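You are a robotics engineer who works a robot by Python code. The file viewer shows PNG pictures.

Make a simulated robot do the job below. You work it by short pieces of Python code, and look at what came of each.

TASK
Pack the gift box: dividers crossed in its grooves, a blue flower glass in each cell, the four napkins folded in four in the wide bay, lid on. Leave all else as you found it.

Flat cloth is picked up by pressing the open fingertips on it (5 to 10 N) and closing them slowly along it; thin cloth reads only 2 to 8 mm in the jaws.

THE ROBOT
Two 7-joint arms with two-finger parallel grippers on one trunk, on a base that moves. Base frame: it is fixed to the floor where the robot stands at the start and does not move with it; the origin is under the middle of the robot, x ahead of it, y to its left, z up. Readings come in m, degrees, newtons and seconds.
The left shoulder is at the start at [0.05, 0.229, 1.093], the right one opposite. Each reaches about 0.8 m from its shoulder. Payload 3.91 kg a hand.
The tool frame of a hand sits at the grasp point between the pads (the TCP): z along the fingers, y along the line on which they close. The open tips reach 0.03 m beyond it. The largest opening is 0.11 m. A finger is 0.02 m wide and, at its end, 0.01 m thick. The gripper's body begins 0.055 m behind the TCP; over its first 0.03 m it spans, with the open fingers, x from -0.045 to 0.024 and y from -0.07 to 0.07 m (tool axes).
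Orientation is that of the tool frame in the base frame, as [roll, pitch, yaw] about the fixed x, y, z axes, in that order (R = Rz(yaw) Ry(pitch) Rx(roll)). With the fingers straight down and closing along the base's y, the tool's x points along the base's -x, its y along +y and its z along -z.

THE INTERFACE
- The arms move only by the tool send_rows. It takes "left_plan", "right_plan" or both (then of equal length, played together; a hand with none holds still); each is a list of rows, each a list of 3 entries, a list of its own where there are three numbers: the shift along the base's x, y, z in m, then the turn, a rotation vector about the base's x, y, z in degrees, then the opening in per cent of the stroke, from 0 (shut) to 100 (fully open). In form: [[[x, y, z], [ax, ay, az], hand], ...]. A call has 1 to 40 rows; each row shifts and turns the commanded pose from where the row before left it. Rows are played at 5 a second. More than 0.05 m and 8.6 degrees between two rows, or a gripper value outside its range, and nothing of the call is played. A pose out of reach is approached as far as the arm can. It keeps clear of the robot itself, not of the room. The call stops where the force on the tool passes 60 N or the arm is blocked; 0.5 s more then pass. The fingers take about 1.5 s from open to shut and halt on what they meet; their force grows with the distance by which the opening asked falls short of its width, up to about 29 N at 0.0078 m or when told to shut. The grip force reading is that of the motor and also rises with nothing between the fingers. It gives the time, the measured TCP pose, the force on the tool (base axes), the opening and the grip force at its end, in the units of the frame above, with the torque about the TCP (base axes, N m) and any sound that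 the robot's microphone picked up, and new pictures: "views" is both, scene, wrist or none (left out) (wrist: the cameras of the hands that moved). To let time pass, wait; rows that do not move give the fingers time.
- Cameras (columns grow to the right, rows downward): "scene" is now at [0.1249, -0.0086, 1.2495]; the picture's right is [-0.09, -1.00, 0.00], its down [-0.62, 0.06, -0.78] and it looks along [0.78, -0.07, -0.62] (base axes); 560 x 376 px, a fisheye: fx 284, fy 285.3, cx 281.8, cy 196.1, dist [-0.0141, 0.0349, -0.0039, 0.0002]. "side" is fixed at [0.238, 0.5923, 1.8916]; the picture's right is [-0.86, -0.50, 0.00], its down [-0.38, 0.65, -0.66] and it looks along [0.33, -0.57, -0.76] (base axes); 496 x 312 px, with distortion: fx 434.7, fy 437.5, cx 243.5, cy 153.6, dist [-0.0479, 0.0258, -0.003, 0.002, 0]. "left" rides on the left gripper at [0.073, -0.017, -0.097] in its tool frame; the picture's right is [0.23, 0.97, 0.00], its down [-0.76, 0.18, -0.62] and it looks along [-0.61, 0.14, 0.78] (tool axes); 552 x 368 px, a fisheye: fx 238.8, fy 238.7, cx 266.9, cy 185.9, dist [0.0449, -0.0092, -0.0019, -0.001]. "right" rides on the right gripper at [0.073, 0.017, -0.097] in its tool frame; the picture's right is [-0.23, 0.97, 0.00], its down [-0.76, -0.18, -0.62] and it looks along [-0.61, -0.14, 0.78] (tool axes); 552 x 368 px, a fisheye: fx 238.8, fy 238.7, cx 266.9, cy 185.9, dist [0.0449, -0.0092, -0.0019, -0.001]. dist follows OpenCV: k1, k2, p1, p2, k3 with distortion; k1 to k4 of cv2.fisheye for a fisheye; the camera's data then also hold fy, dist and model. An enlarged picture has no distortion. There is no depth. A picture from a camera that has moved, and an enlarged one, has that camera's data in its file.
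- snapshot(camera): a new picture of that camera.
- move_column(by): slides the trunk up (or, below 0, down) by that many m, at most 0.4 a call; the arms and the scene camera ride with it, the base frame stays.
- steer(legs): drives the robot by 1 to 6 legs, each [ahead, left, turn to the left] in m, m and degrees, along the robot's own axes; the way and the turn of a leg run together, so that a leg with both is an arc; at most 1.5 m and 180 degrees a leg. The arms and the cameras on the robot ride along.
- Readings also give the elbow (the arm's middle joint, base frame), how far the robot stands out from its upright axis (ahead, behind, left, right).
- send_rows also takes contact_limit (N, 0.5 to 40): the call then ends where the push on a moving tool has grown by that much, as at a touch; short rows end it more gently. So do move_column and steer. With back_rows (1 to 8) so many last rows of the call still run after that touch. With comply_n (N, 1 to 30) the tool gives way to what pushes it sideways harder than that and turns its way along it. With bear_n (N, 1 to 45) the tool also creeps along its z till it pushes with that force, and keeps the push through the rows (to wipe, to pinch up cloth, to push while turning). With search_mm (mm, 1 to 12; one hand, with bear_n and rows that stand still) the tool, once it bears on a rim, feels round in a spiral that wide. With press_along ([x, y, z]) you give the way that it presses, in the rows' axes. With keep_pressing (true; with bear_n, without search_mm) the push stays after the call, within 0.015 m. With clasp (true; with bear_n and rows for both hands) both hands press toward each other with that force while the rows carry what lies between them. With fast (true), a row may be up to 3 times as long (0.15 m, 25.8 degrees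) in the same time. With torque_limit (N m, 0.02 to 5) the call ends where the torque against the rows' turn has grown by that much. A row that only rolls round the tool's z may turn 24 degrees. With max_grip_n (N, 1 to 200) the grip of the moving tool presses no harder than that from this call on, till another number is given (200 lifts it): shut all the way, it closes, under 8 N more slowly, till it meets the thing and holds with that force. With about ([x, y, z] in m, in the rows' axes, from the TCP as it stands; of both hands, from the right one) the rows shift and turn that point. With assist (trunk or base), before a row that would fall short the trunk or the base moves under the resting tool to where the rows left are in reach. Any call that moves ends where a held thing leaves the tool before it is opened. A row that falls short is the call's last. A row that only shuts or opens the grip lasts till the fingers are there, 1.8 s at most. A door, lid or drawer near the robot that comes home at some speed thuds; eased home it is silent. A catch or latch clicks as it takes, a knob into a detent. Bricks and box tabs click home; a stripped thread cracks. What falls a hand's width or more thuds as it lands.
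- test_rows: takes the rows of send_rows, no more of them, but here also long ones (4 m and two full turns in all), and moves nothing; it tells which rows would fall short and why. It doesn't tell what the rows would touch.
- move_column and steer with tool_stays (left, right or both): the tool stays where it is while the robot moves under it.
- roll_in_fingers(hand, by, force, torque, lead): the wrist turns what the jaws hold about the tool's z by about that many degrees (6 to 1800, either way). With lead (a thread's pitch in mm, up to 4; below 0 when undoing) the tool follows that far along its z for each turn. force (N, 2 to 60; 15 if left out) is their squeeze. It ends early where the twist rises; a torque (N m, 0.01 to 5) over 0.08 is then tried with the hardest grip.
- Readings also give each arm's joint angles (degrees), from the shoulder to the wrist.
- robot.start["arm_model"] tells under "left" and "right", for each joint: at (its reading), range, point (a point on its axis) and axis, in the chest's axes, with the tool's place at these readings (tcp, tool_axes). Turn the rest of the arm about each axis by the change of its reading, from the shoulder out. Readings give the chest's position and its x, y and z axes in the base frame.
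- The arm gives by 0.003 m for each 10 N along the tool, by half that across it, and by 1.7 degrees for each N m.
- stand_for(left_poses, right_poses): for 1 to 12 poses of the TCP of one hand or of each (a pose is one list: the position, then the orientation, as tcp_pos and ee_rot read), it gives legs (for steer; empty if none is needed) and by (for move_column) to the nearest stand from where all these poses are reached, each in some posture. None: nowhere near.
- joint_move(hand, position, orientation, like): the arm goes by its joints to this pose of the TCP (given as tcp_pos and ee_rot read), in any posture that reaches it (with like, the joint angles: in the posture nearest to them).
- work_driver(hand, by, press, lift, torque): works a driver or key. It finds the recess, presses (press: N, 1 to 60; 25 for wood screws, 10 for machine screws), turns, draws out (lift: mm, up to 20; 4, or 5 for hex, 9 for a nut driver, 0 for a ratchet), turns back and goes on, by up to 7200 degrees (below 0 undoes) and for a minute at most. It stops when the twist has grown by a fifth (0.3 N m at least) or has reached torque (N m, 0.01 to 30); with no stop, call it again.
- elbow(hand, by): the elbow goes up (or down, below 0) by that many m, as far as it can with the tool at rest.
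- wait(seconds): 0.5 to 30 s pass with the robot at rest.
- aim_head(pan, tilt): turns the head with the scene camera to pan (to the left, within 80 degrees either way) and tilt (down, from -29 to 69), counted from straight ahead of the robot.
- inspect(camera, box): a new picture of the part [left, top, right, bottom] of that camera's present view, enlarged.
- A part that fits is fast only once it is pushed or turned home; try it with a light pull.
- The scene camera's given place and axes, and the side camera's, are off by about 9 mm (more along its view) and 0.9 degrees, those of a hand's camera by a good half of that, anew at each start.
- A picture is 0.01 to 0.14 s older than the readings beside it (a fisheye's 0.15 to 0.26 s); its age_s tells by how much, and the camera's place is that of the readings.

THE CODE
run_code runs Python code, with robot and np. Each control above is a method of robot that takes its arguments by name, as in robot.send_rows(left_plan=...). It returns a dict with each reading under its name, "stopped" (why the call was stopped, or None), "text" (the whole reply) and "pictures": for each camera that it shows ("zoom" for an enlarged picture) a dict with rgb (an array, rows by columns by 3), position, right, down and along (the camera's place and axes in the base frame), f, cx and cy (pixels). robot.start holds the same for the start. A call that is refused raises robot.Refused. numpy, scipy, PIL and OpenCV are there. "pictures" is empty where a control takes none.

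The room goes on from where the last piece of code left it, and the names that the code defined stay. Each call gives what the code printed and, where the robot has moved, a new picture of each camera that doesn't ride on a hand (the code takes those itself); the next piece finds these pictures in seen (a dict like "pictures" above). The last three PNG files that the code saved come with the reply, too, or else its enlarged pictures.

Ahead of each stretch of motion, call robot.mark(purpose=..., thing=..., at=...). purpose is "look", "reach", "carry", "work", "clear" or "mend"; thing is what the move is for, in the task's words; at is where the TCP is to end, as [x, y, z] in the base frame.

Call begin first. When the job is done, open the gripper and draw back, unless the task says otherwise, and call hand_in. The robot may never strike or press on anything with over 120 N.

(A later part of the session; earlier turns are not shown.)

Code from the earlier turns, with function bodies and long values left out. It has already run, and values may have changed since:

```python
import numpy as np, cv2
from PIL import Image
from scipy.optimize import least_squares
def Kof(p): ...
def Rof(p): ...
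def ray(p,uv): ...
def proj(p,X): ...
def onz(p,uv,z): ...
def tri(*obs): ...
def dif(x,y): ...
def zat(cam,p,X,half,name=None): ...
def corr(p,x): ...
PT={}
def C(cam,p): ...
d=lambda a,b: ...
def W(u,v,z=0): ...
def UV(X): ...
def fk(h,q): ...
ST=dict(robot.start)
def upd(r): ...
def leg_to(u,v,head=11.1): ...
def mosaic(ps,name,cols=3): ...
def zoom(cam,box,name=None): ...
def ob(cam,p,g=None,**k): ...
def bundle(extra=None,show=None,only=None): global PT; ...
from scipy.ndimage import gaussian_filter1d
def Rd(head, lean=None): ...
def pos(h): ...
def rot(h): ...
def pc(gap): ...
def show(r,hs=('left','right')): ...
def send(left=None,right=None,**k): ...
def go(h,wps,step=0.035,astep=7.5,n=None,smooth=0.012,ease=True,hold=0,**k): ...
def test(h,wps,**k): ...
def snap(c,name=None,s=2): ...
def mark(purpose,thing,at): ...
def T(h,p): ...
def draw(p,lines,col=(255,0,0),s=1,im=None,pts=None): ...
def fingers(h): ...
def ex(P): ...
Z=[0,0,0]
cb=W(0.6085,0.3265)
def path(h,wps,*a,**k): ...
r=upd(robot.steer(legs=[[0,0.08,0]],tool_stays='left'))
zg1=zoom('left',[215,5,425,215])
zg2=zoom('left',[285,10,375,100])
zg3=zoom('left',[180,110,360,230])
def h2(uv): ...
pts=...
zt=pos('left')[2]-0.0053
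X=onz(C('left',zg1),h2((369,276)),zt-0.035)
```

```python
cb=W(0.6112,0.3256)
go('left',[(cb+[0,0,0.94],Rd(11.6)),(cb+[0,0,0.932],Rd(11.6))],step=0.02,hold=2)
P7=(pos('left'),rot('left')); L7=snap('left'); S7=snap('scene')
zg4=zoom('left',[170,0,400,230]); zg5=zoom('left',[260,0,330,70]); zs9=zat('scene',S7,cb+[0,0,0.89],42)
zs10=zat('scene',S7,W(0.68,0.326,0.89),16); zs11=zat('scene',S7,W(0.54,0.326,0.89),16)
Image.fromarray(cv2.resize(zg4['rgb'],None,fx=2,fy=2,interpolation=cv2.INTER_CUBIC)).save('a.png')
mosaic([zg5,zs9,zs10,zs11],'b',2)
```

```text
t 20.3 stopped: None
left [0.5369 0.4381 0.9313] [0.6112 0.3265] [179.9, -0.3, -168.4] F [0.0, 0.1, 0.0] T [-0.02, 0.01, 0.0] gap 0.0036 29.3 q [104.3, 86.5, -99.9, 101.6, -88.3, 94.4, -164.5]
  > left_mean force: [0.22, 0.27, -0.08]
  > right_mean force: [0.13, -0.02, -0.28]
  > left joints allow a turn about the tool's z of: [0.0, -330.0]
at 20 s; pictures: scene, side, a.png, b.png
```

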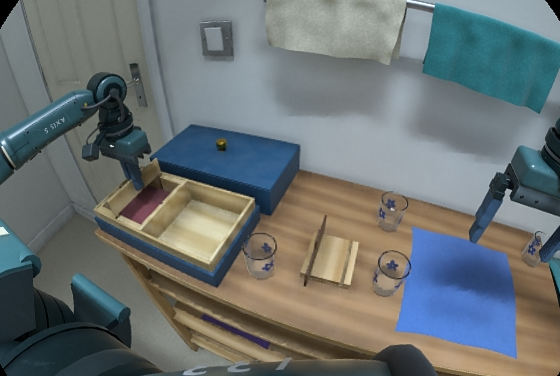

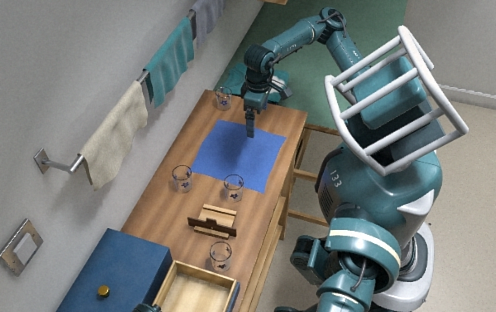

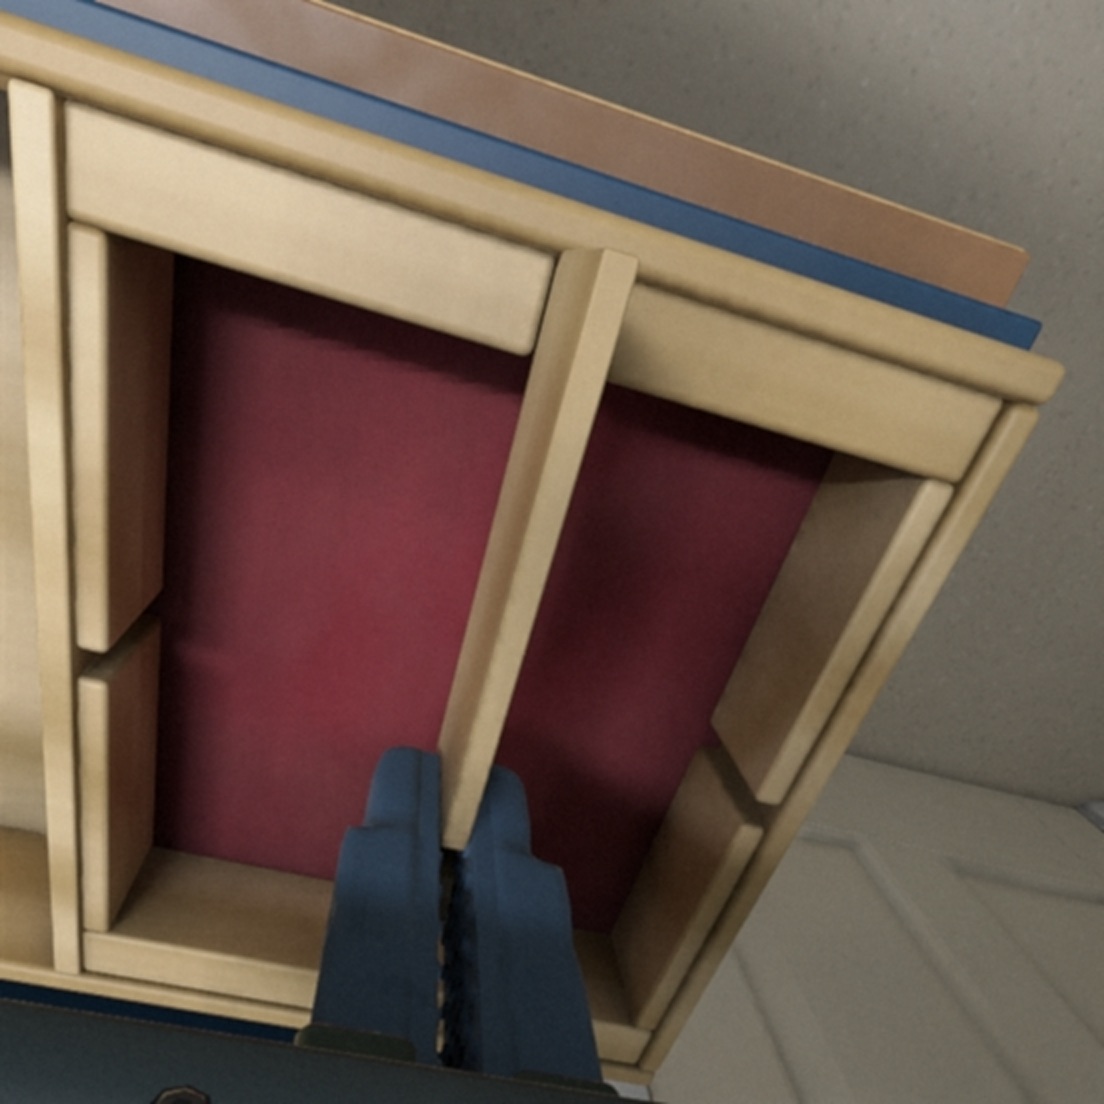

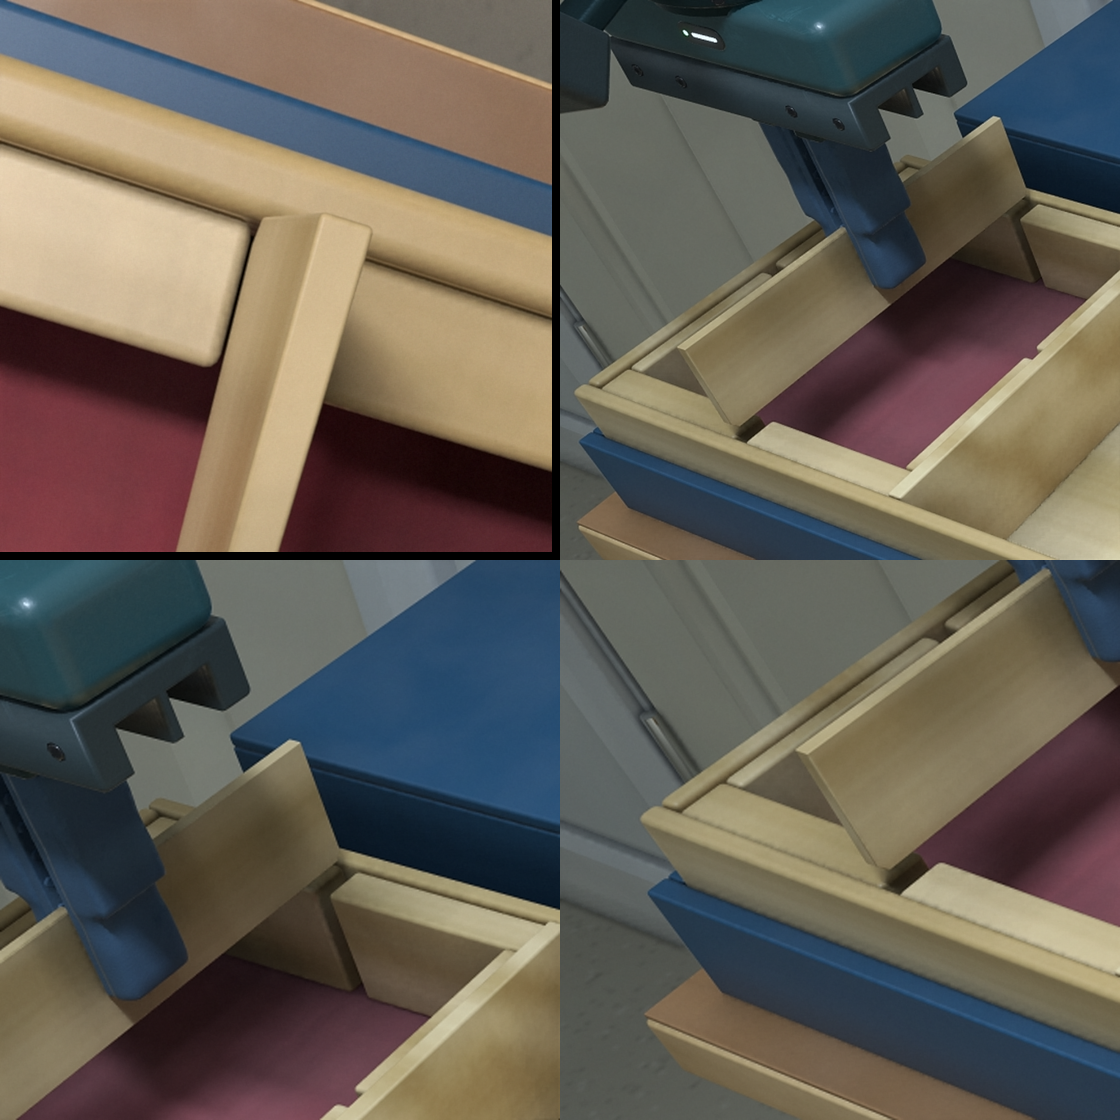

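```python
pts2=dict(Ln_r=(63,99),Ln_l=(1003,401),Lf_l=(640,1062),Lf_r=(81,971),Gn_r=(557,256),Gn_r2=(527,355),Gl_n=(774,805),Gl_f=(757,827),Gr_n=(93,650),Gr_f=(93,680),b_nl=(1065,367),b_fl=(648,1083))
for n in pts2:
    X,e=tri((C('left',zg1),h2(pts[n])),(C('left',zg4),h2(pts2[n]))); print(n,UV(X),e)
for zz in (0.880,0.883):
    Q={n:rot('left').inv().apply(onz(C('left',zg4),h2(uv),zz)-pos('left')) for n,uv in pts2.items()}
    for n in Q: print(n,Q[n])
    print('centre',(Q['Ln_l']+Q['Ln_r']+Q['Lf_l']+Q['Lf_r'])/4, 'near ang',np.degrees(np.arctan2(*(Q['Ln_l']-Q['Ln_r'])[[0,1]])))
```

```text
Ln_r [0.5332 0.2525 0.8722] [0.0001, 0.0001]
Ln_l [0.5331 0.4057 0.8678] [0.0001, 0.0001]
Lf_l [0.6785 0.3932 0.8919] [0.0, 0.0]
Lf_r [0.6912 0.2541 0.88  ] [0.0011, 0.0011]
Gn_r [0.5332 0.3252 0.8712] [0.0001, 0.0001]
Gn_r2 [0.5458 0.3242 0.8747] [0.0002, 0.0002]
Gl_n [0.6153 0.4059 0.8656] [0.0002, 0.0002]
Gl_f [0.6196 0.4024 0.8699] [0.0003, 0.0003]
Gr_n [0.6114 0.2567 0.8753] [0.0, 0.0]
Gr_f [0.6181 0.2561 0.8738] [0.0003, 0.0003]
b_nl [0.527  0.4095 0.8728] [0.0002, 0.0002]
b_fl [0.6989 0.4063 0.8783] [0.0002, 0.0002]
Ln_r [ 0.078  -0.0708  0.0516]
Ln_l [0.0768 0.0727 0.0518]
Lf_l [-0.0798  0.0728  0.051 ]
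Lf_r [-0.081  -0.073   0.0507]
Gn_r [ 0.0776 -0.0016  0.0517]
Gn_r2 [ 0.0651 -0.0024  0.0516]
Gl_n [0.0013 0.0713 0.0514]
Gl_f [-0.0046  0.0703  0.0514]
Gr_n [ 0.0022 -0.0684  0.0512]
Gr_f [-0.0038 -0.0685  0.0512]
b_nl [0.083  0.0793 0.0519]
b_fl [-0.0872  0.0781  0.051 ]
centre [-0.0015  0.0005  0.0513] near ang -0.5039295660429757
Ln_r [ 0.0779 -0.0697  0.0486]
Ln_l [0.0767 0.071  0.0488]
Lf_l [-0.0768  0.0711  0.048 ]
Lf_r [-0.078  -0.0719  0.0478]
Gn_r [ 0.0775 -0.0019  0.0487]
Gn_r2 [ 0.0653 -0.0027  0.0486]
Gl_n [0.0027 0.0696 0.0484]
Gl_f [-0.0031  0.0686  0.0484]
Gr_n [ 0.0036 -0.0674  0.0482]
Gr_f [-0.0023 -0.0675  0.0482]
b_nl [0.0828 0.0774 0.0489]
b_fl [-0.0841  0.0763  0.048 ]
centre [-0.0001  0.0001  0.0483] near ang -0.5039295660429595
at 20 s; pictures: none, as the robot has not moved
```

```python
dlt=rot('left').apply([-0.001,-0.0005,0]); dlt[2]=-0.002
rows=[[list(map(float,dlt)),[0,0,-0.7],0]]+[[[0,0,-0.005],Z,0]]*11
r=send(left=rows,contact_limit=5)
zg6=zoom('left',[170,0,400,230],'a'); zs12=zat('scene',snap('scene'),cb+[0,0,0.88],42,'b')
```

```text
t 23.2 stopped: stopped in row 12 (left hand): the force on the tool changed by as much as was asked; the commanded pose now lies on the row's line, as far along as the tool got
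left [0.5382 0.4374 0.8856] [0.6123 0.3256] [179.9, -0.1, -169.0] F [-0.2, 0.3, 0.7] T [0.01, -0.07, -0.01] gap 0.0036 28.9 q [98.8, 86.4, -102.4, 101.7, -90.2, 86.5, -164.9]
  > left joints allow a turn about the tool's z of: [0.0, -330.0]
at 23 s; pictures: scene, side, a.png, b.png
```

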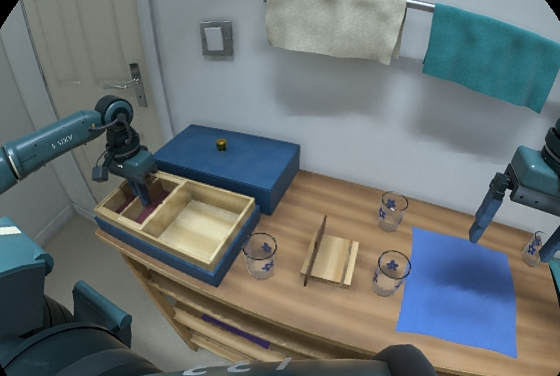

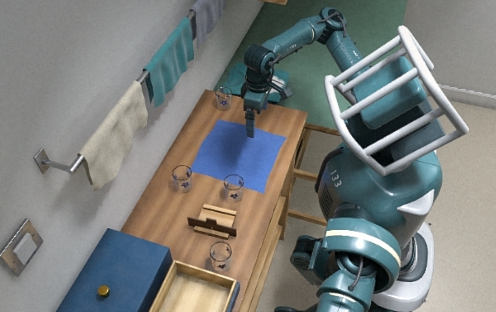

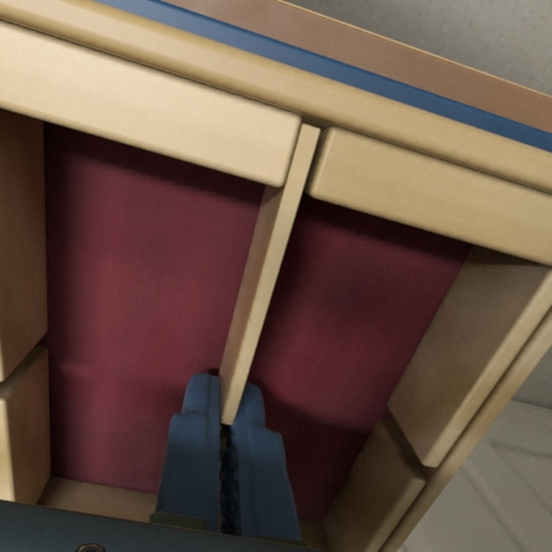

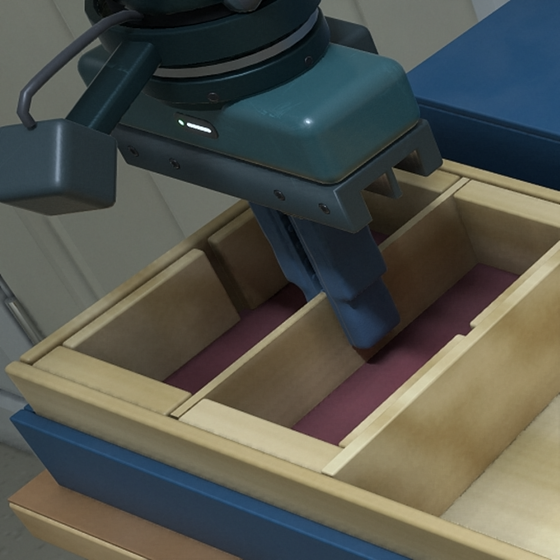

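```python
p0=pos('left'); LT_IN=(p0.copy(),rot('left'))
mark('clear','light divider',p0+[0,0,0.06])
send(left=[[Z,Z,pc(0.024)]])
cd=(PT['tab_near']+PT['tab_far'])/2
mark('reach','dark divider',[cd[0],cd[1],0.898])
wps=[p0+[0,0,0.045],p0+[0.005,-0.03,0.085],(np.array([cd[0]-0.01,cd[1]+0.06,0.97]),Rd(14.3)),(np.array([cd[0],cd[1],0.935]),Rd(14.3),pc(0.026))]
test('left',wps); go('left',wps,hold=2)
zk1=zoom('left',[180,0,400,220]); zk2=zat('scene',snap('scene'),cd,42)
L=fingers('left')+[[PT['dk_near'],PT['dk_far']],[PT['tab_near'],PT['tab_far']]]
mosaic([draw(C('left',zk1),L),draw(C('scene',zk2),L),zk1,zk2],'a',2)
```

```text
t 23.7 stopped: None
left [0.5381 0.4374 0.8855] [0.6122 0.3256] [179.9, -0.1, -169.0] F [-0.1, 0.2, 0.1] T [-0.02, -0.02, 0.0] gap 0.0236 0.1 q [98.8, 86.5, -102.4, 101.7, -90.2, 86.5, -164.9]
  > left_mean force: [-0.03, 0.25, 0.22]
  > right_mean force: [0.23, 0.03, -0.18]
  > left joints allow a turn about the tool's z of: [0.0, -330.0]
every row is in reach
t 27.4 stopped: None
left [0.6471 0.0681 0.9345] [ 0.6481 -0.0578] [179.9, 0.0, -165.8] F [-0.1, 0.5, 0.1] T [-0.06, 0.01, 0.01] gap 0.0266 0.0 q [100.2, 32.2, -96.4, 107.4, -82.1, 86.7, -102.4]
  > left_mean force: [0.27, 0.3, 0.04]
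  > right_mean force: [0.15, -0.02, 0.0]
  > left joints allow a turn about the tool's z of: [70.0, -300.0]
at 27 s; pictures: scene, side, a.png
```

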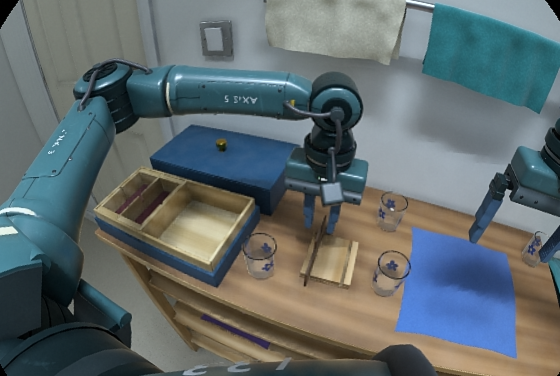

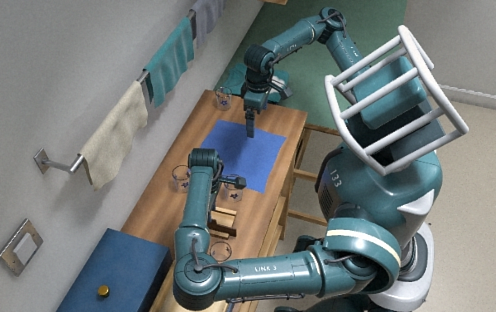

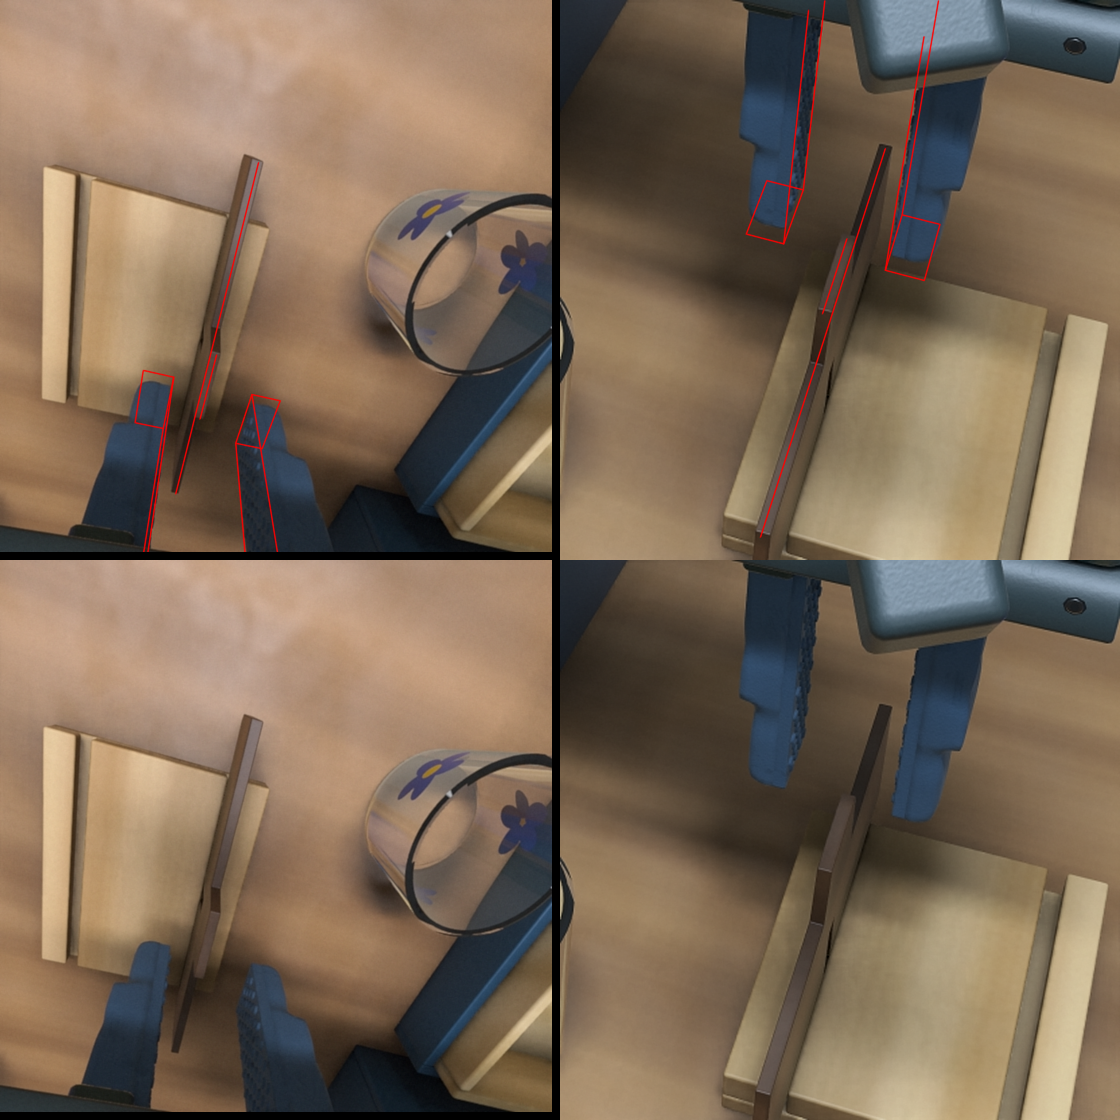

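```python
a=onz(C('left',zk1),[(257,159),(176,491)],0.8653); print(a,a.mean(0),np.degrees(np.arctan2(*(a[1]-a[0])[[1,0]])))
cd2=(a.mean(0)+cd)/2
go('left',[(np.array([cd2[0],cd2[1],0.8985]),Rd(14.3),pc(0.018))],step=0.015)
r=send(left=[[Z,Z,0],[Z,Z,0],[Z,Z,0]])
zk3=zoom('left',[180,0,400,220],'a'); PG=(pos('left'),rot('left'))
```

```text
[[0.5786 0.0506 0.8653]
 [0.7143 0.0858 0.8653]] [0.6465 0.0682 0.8653] 14.56051230891222
t 28.4 stopped: None
left [0.6476 0.0695 0.8983] [ 0.6489 -0.0565] [179.9, 0.0, -165.8] F [0.0, 0.5, 0.0] T [-0.06, 0.01, -0.01] gap 0.0176 0.1 q [96.5, 32.3, -98.6, 107.7, -86.4, 83.6, -102.1]
  > left joints allow a turn about the tool's z of: [70.0, -270.0]
t 29.6 stopped: None
left [0.6472 0.0692 0.8993] [ 0.6484 -0.0567] [-179.8, 0.2, -165.8] F [-0.2, 0.3, 1.4] T [-0.04, -0.04, 0.0] gap 0.0029 28.8 q [96.5, 32.5, -98.5, 107.9, -86.4, 83.4, -102.1]
  > left_mean force: [-0.05, 0.42, 0.79]
  > right_mean force: [0.16, -0.04, 0.11]
  > left joints allow a turn about the tool's z of: [70.0, -270.0]
at 30 s; pictures: scene, side, a.png
```

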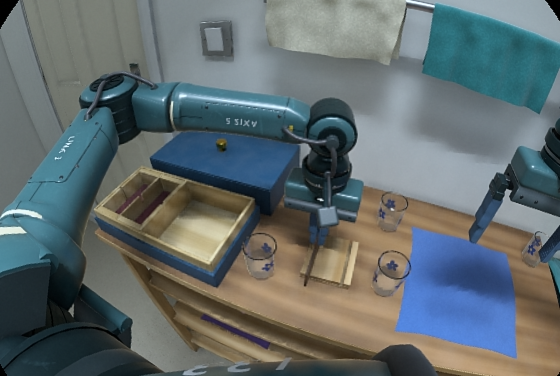

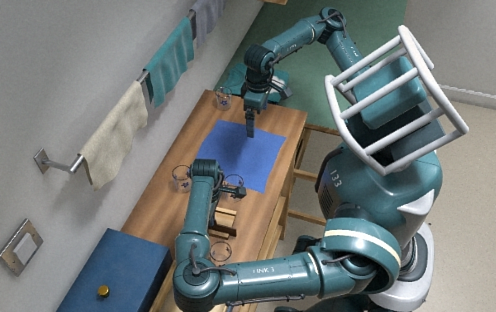

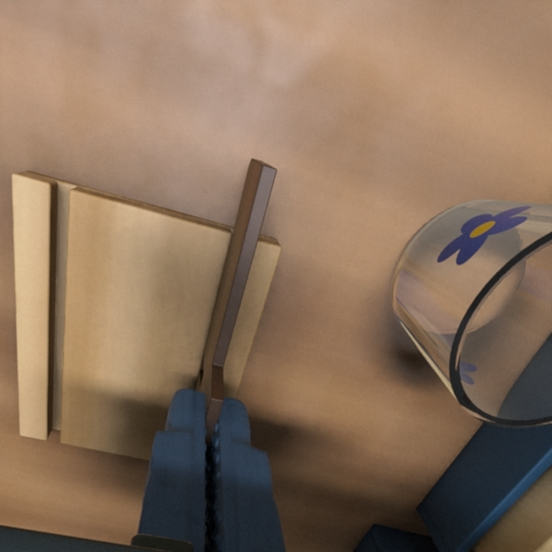

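```python
p0=pos('left'); cb=W(0.6125,0.3256)
mark('carry','dark divider',cb+[0,0,0.914])
wps=[p0+[0,0,0.035],(p0+[-0.003,0.01,0.095],Rd(18)),(cb+[0.01,-0.05,0.995],Rd(97)),(cb+[0,0,0.98],Rd(100.9)),(cb+[0,0,0.963],Rd(100.9))]
test('left',wps); go('left',wps,hold=2)
P8=(pos('left'),rot('left')); S8=snap('scene')
zh1=zoom('left',[180,0,390,210]); zh2=zoom('left',[250,10,330,90]); zh3=zat('scene',S8,cb+[0,0,0.89],42)
zh4=zat('scene',S8,W(0.612,0.39,0.89),16); zh5=zat('scene',S8,W(0.612,0.326,0.89),16)
Image.fromarray(cv2.resize(zh1['rgb'],None,fx=2,fy=2,interpolation=cv2.INTER_CUBIC)).save('a.png')
mosaic([zh2,zh3,zh4,zh5],'b',2)
```

```text
every row is in reach
t 34.0 stopped: None
left [0.5382 0.438  0.9625] [0.6125 0.3262] [179.9, -0.3, -79.3] F [-0.2, 0.5, 0.0] T [-0.06, -0.01, -0.01] gap 0.0029 29.3 q [104.4, 85.7, -94.8, 100.4, -86.8, 99.3, -75.4]
  > left_mean force: [0.19, 0.53, -0.37]
  > right_mean force: [0.29, -0.13, -0.21]
  > left joints allow a turn about the tool's z of: [90.0, -240.0]
at 34 s; pictures: scene, side, a.png, b.png
```

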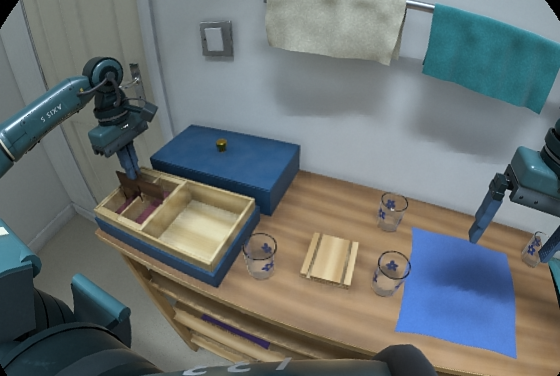

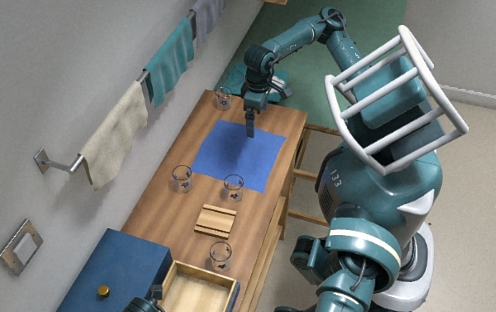

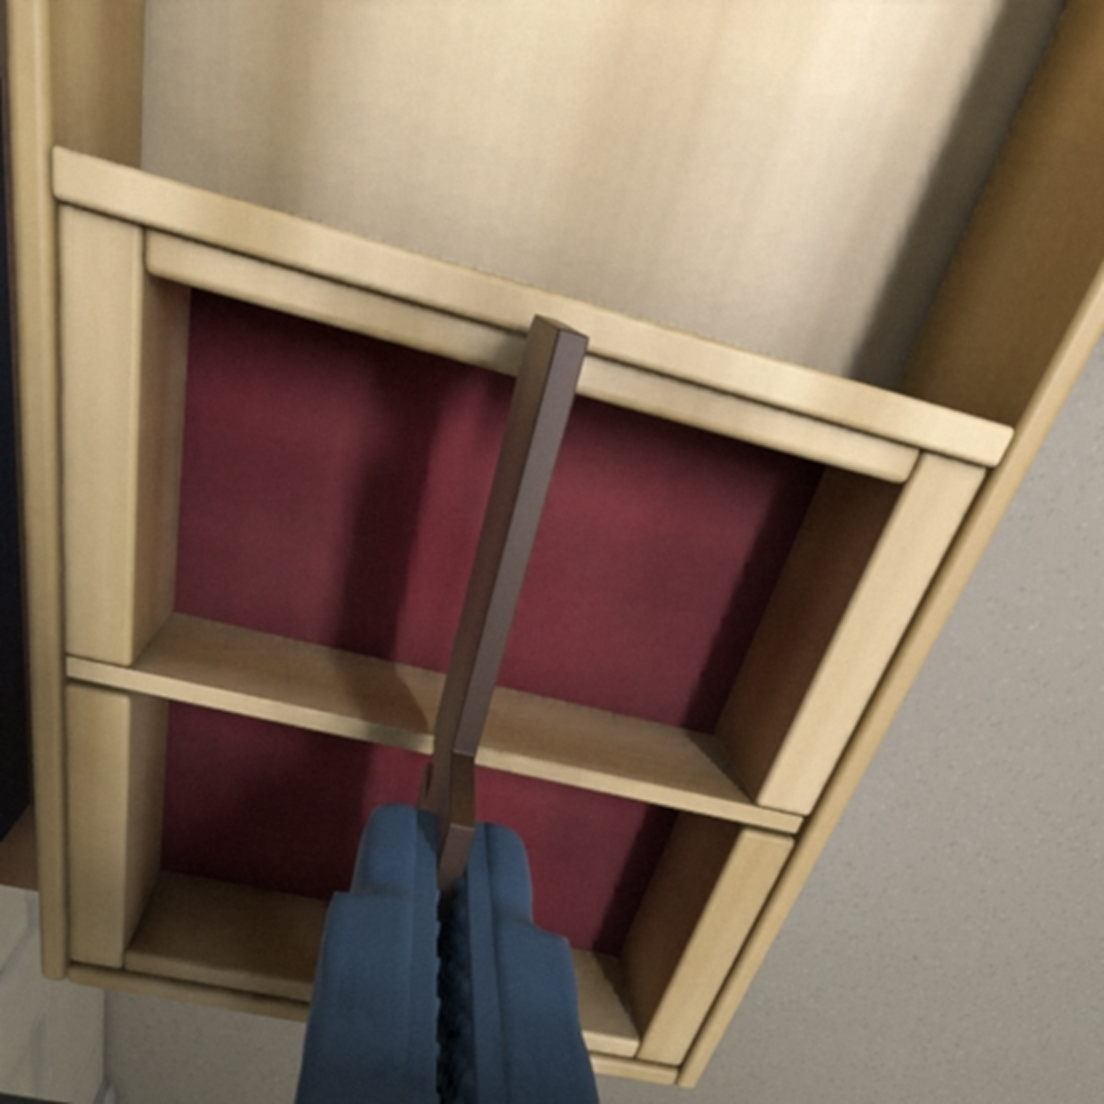

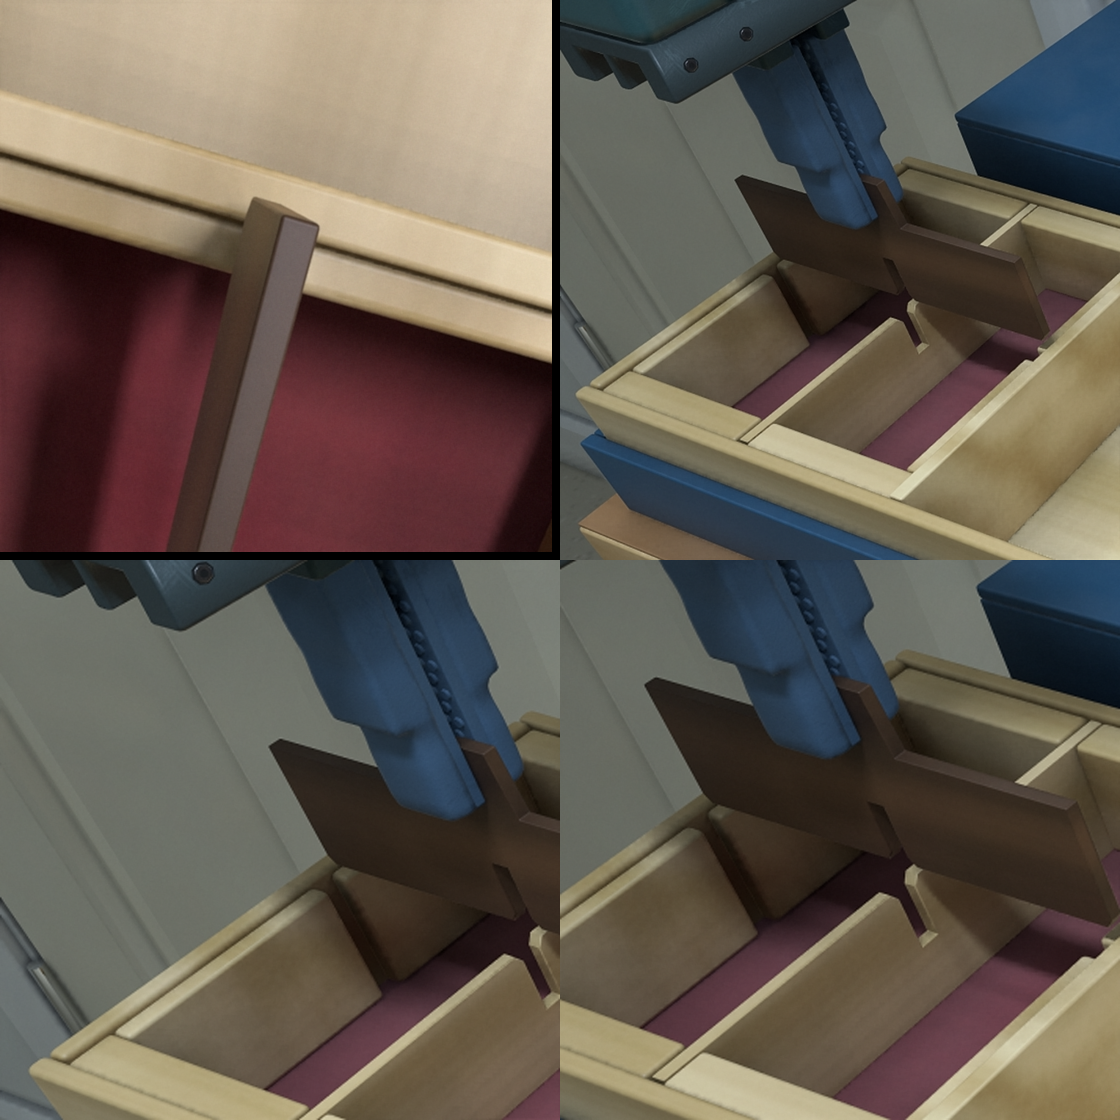

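```python
pts3=dict(Lf_r=(58,203),Ln_r=(990,468),Ln_l=(680,1066),Lf_l=(68,962),lt_f=(66,667),lt_n=(800,823))
def TF(h,X): return rot(h).inv().apply(X-pos(h))
for zz in (0.8803,0.883):
    Q={n:TF('left',onz(C('left',zh1),h2(uv),zz)) for n,uv in pts3.items()}
    for n in Q: print(n,Q[n])
    print('centre',(Q['Ln_l']+Q['Ln_r']+Q['Lf_l']+Q['Lf_r'])/4, 'r ang',np.degrees(np.arctan2(*(Q['Ln_r']-Q['Lf_r'])[[0,1]])),'lt ang',np.degrees(np.arctan2(*(Q['lt_n']-Q['lt_f'])[[0,1]])),'mid r',(Q['Ln_r']+Q['Lf_r'])/2,'mid l',(Q['Ln_l']+Q['Lf_l'])/2)
zt=pos('left')[2]-0.034
for uv in [(560,330),(588,337),(455,751),(477,755)]: print(TF('left',onz(C('left',zh1),h2(uv),zt)))
for uv in [(452,824),(474,828)]: print(TF('left',onz(C('left',zh1),h2(uv),zt+0.02)))
print(TF('left',onz(C('left',zh1),h2((536,315)),zt-0.035)))
```

```text
Lf_r [ 0.0667 -0.0742  0.0824]
Ln_r [0.0681 0.0843 0.0827]
Ln_l [-0.0761  0.0853  0.082 ]
Lf_l [-0.0785 -0.0735  0.0817]
lt_f [-0.0049 -0.0735  0.082 ]
lt_n [-0.0028  0.0835  0.0823]
centre [-0.0049  0.0055  0.0822] r ang 0.4958746957895446 lt ang 0.7990756201268173 mid r [0.0674 0.0051 0.0826] mid l [-0.0773  0.0059  0.0818]
Lf_r [ 0.0668 -0.0733  0.0797]
Ln_r [0.0682 0.0829 0.08  ]
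Ln_l [-0.0739  0.0839  0.0793]
Lf_l [-0.0763 -0.0727  0.079 ]
lt_f [-0.0038 -0.0727  0.0794]
lt_n [-0.0017  0.0821  0.0796]
centre [-0.0038  0.0052  0.0795] r ang 0.4958746957895555 lt ang 0.7990756201268293 mid r [0.0675 0.0048 0.0799] mid l [-0.0751  0.0056  0.0791]
[ 0.0704 -0.0005  0.0344]
[0.0705 0.003  0.0344]
[ 0.0158 -0.      0.0341]
[0.016  0.0035 0.0341]
[ 0.0136 -0.0001  0.0141]
[0.0137 0.003  0.0141]
[ 0.0706 -0.0007  0.0694]
at 34 s; pictures: none, as the robot has not moved
```

```python
dlt=rot('left').apply([-0.0036,0.0037,0]); dlt[2]=-0.005
r=send(left=[[list(map(float,dlt)),Z,0],[Z,Z,0],[Z,Z,0]])
S8=snap('scene'); zh1=zoom('left',[180,0,390,210]); zh2=zoom('left',[250,10,330,90]); zh3=zat('scene',S8,W(0.612,0.26,0.885),12)
zh4=zat('scene',S8,W(0.612,0.39,0.885),12); zh5=zat('scene',S8,W(0.612,0.326,0.885),12)
Image.fromarray(cv2.resize(zh1['rgb'],None,fx=2,fy=2,interpolation=cv2.INTER_CUBIC)).save('a.png')
mosaic([zh2,zh3,zh4,zh5],'b',2)
```

```text
t 34.7 stopped: None
left [0.534  0.4402 0.9576] [0.6088 0.3292] [179.9, -0.3, -79.3] F [0.0, 0.3, -0.1] T [-0.06, 0.0, 0.0] gap 0.0029 29.7 q [104.0, 86.6, -94.9, 100.9, -87.1, 98.7, -75.9]
  > left_mean force: [-0.03, 0.13, -0.14]
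  > right_mean force: [0.33, -0.11, -0.24]
  > left joints allow a turn about the tool's z of: [90.0, -240.0]
at 35 s; pictures: scene, side, a.png, b.png
```

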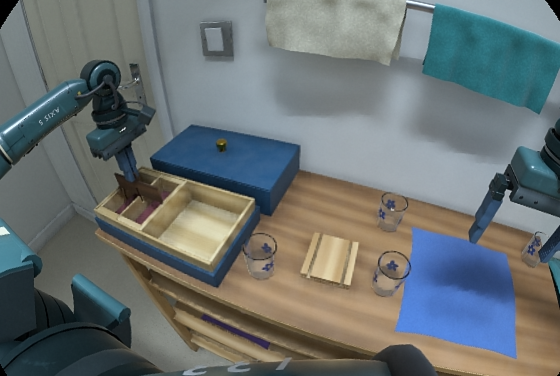

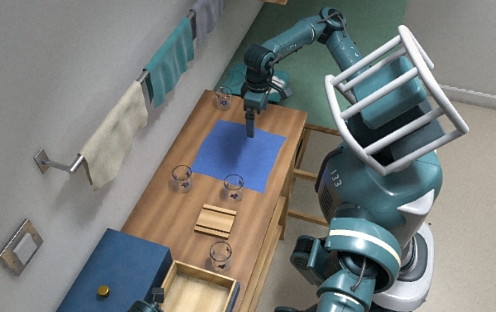

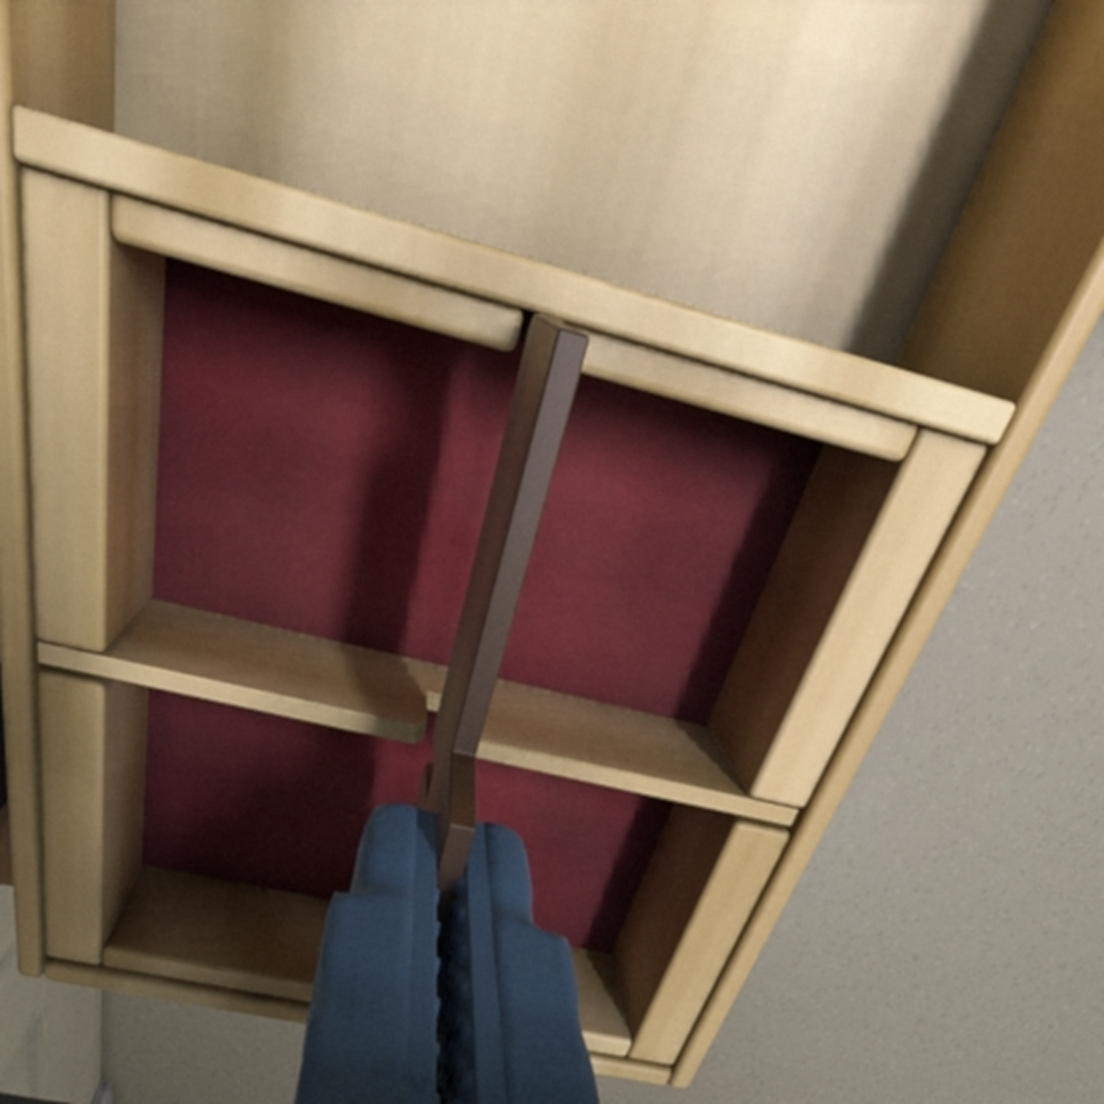

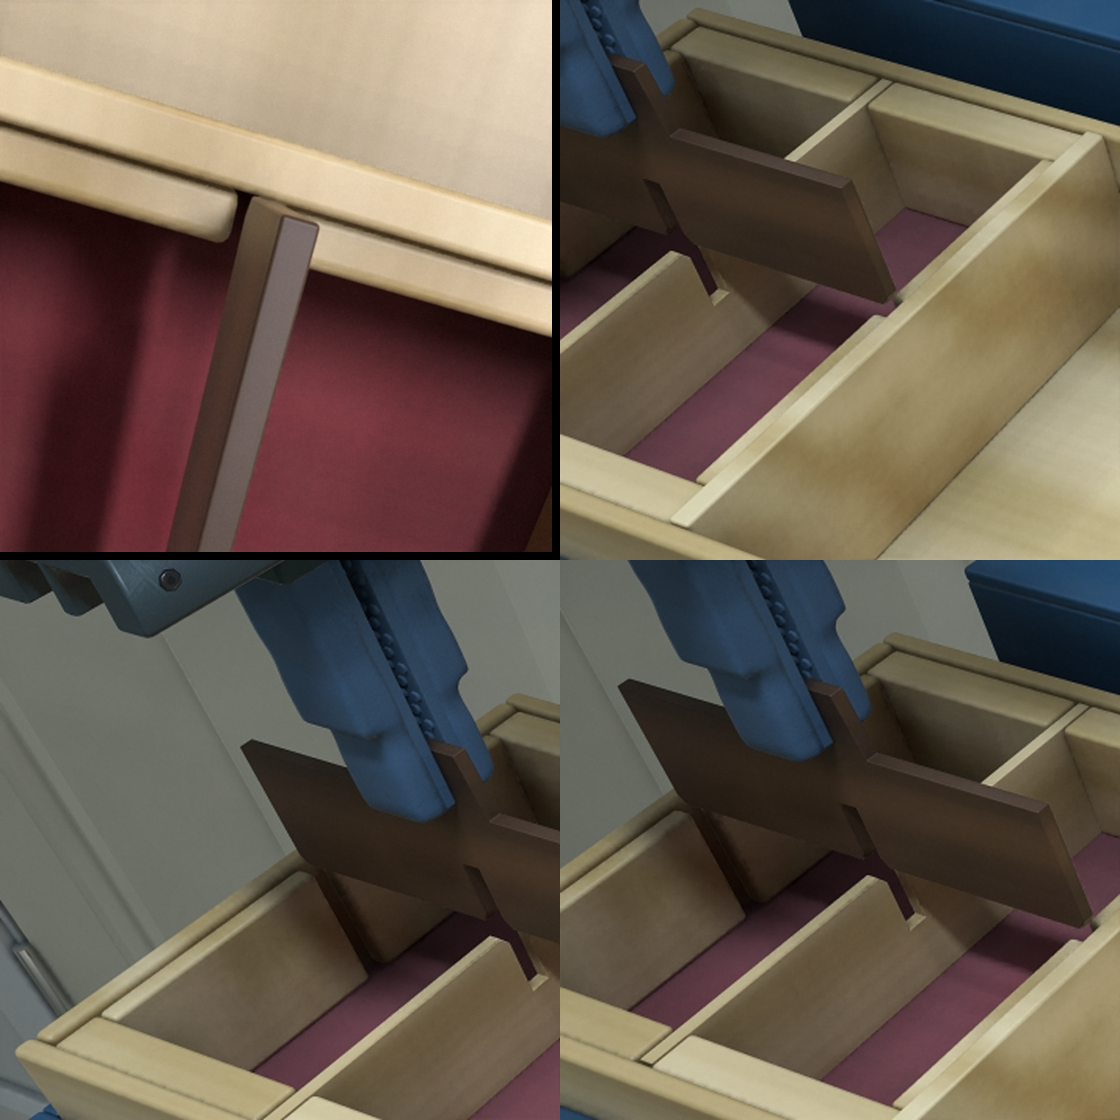

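```python
r=send(left=[[[0,0,-0.005],Z,0]]*10,contact_limit=5)
zg6=zoom('left',[170,0,400,230],'a'); zs12=zat('scene',snap('scene'),cb+[0,0,0.88],42,'b')
```

```text
t 37.3 stopped: stopped in row 10 (left hand): the force on the tool changed by as much as was asked; the commanded pose now lies on the row's line, as far along as the tool got
left [0.5347 0.4402 0.9158] [0.6094 0.329 ] [179.9, -0.4, -79.3] F [-0.1, 0.2, 0.4] T [-0.03, 0.01, 0.01] gap 0.0029 29.0 q [99.0, 87.3, -97.2, 101.6, -88.8, 91.7, -76.1]
  > left joints allow a turn about the tool's z of: [90.0, -240.0]
at 37 s; pictures: scene, side, a.png, b.png
```

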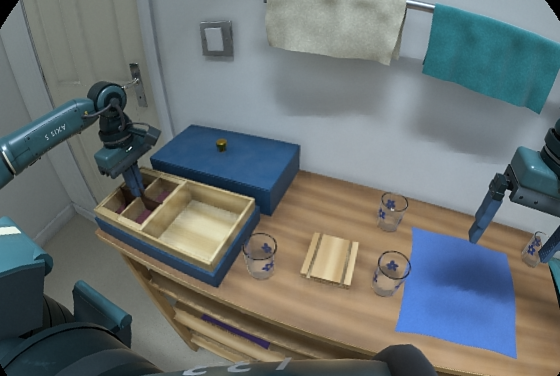

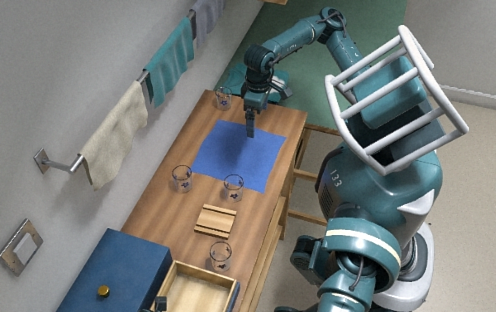

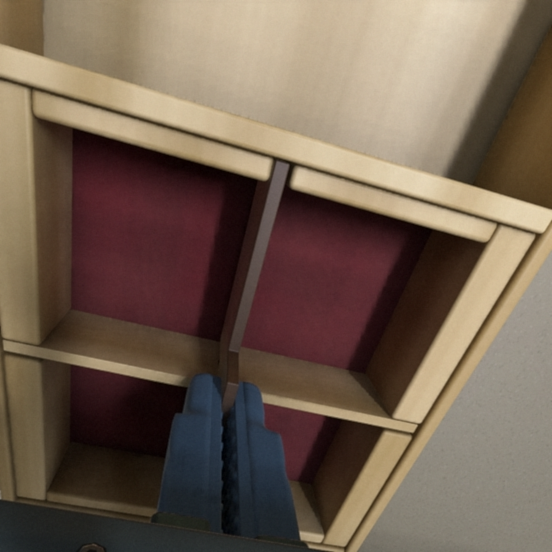

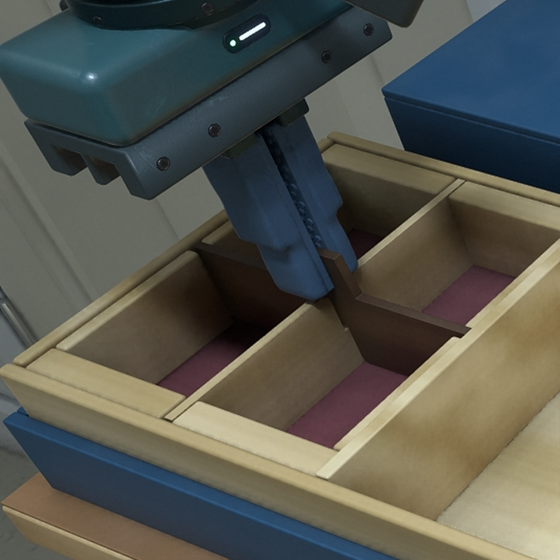

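```python
p0=pos('left')
mark('clear','dark divider',p0+[0,0,0.05])
send(left=[[Z,Z,pc(0.02)]])
g1=PT['g1'].copy()
mark('reach','blue flower glass',[g1[0],g1[1],0.898])
wps=[(p0+[0,0,0.035],None,pc(0.03)),(p0+[0.005,-0.04,0.06],Rd(95),pc(0.06)),(np.array([g1[0],g1[1]+0.03,0.965]),Rd(58),pc(0.082)),(np.array([g1[0],g1[1],0.94]),Rd(56.3),pc(0.082))]
test('left',wps); go('left',wps,hold=2)
def circ(c,r,z=None,n=24):
    a=np.linspace(0,2*np.pi,n+1); return np.c_[c[0]+r*np.cos(a),c[1]+r*np.sin(a),np.full(n+1,c[2] if z is None else z)]
def rimfit(cam,p,c0,z,r0=0.0275,fixr=False):
    # dark rim: search along radial lines for the darkest spot
    q=C(cam,p); im=cv2.GaussianBlur(p['rgb'].astype(np.float32).mean(2),(0,0),1.0); c=np.array(c0[:2],float); r=r0
    for w in (0.009,0.005,0.003):
        P=[]
        for a in np.linspace(0,2*np.pi,72,endpoint=False):
            rr=np.linspace(r-w,r+w,61); X=np.c_[c[0]+rr*np.cos(a),c[1]+rr*np.sin(a),np.full(61,z)]; uv=proj(q,X).astype(np.float32)
            if (uv<0).any() or (uv[:,0]>im.shape[1]-1).any() or (uv[:,1]>im.shape[0]-1).any(): continue
            v=cv2.remap(im,uv[None,:,0],uv[None,:,1],cv2.INTER_LINEAR)[0]; dd=gaussian_filter1d(v,0.0018/(2*w/60))-gaussian_filter1d(v,0.0004/(2*w/60)); i=dd.argmax()
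            if dd[i]>6: P.append(X[i,:2])
        P=np.array(P)
        s=least_squares(lambda x:np.r_[np.linalg.norm(P-x[:2],axis=1)-x[2],(x[2]-r0)*(30 if fixr else 0)],[*c,r],loss='cauchy',f_scale=0.0005); c=s.x[:2]; r=s.x[2]
    print('rim',c,UV(np.r_[c,z])[:2],'r',round(r,4),'n',len(P),'inl',int((abs(s.fun)<0.0008).sum()))
    return np.r_[c,z],r
zq=zoom('left',[190,60,360,230]); c,rr=rimfit('left',zq,g1,0.887)
zq2=zat('scene',snap('scene'),g1,36); c2,_=rimfit('scene',zq2,g1,0.887)
print(TF('left',c))
mosaic([draw(C('left',zq),[circ(c,rr),circ(c,0.025,0.821)]+fingers('left')),draw(C('scene',zq2),[circ(c,rr),circ(c,0.025,0.821)]+fingers('left'))],'a',2)
```

```text
t 37.8 stopped: None
left [0.534 0.441 0.916] [0.6089 0.3299] [179.9, -0.4, -79.3] F [0.1, 0.3, 0.0] T [-0.05, 0.02, 0.0] gap 0.0199 0.0 q [99.0, 87.4, -97.2, 101.6, -88.8, 91.7, -76.2]
  > left_mean force: [-0.01, 0.29, 0.03]
  > right_mean force: [0.26, -0.12, -0.11]
  > left joints allow a turn about the tool's z of: [90.0, -240.0]
every row is in reach
t 40.9 stopped: None
left [0.5735 0.137  0.9403] [0.5891 0.024 ] [-180.0, 0.2, -123.5] F [-0.1, 0.5, 0.0] T [-0.06, 0.0, 0.0] gap 0.0818 0.1 q [99.7, 51.3, -93.4, 125.4, -82.8, 90.0, -60.8]
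  > left_mean force: [-0.08, 0.43, -0.45]
  > right_mean force: [0.22, -0.08, -0.09]
  > left joints allow a turn about the tool's z of: [110.0, -230.0]
rim [0.5747 0.1361] [0.5901 0.0229] r 0.0261 n 19 inl 12
rim [0.5718 0.1434] [0.5887 0.0306] r 0.0304 n 23 inl 13
[ 0.0003 -0.0015  0.0533]
at 41 s; pictures: scene, side, a.png
```

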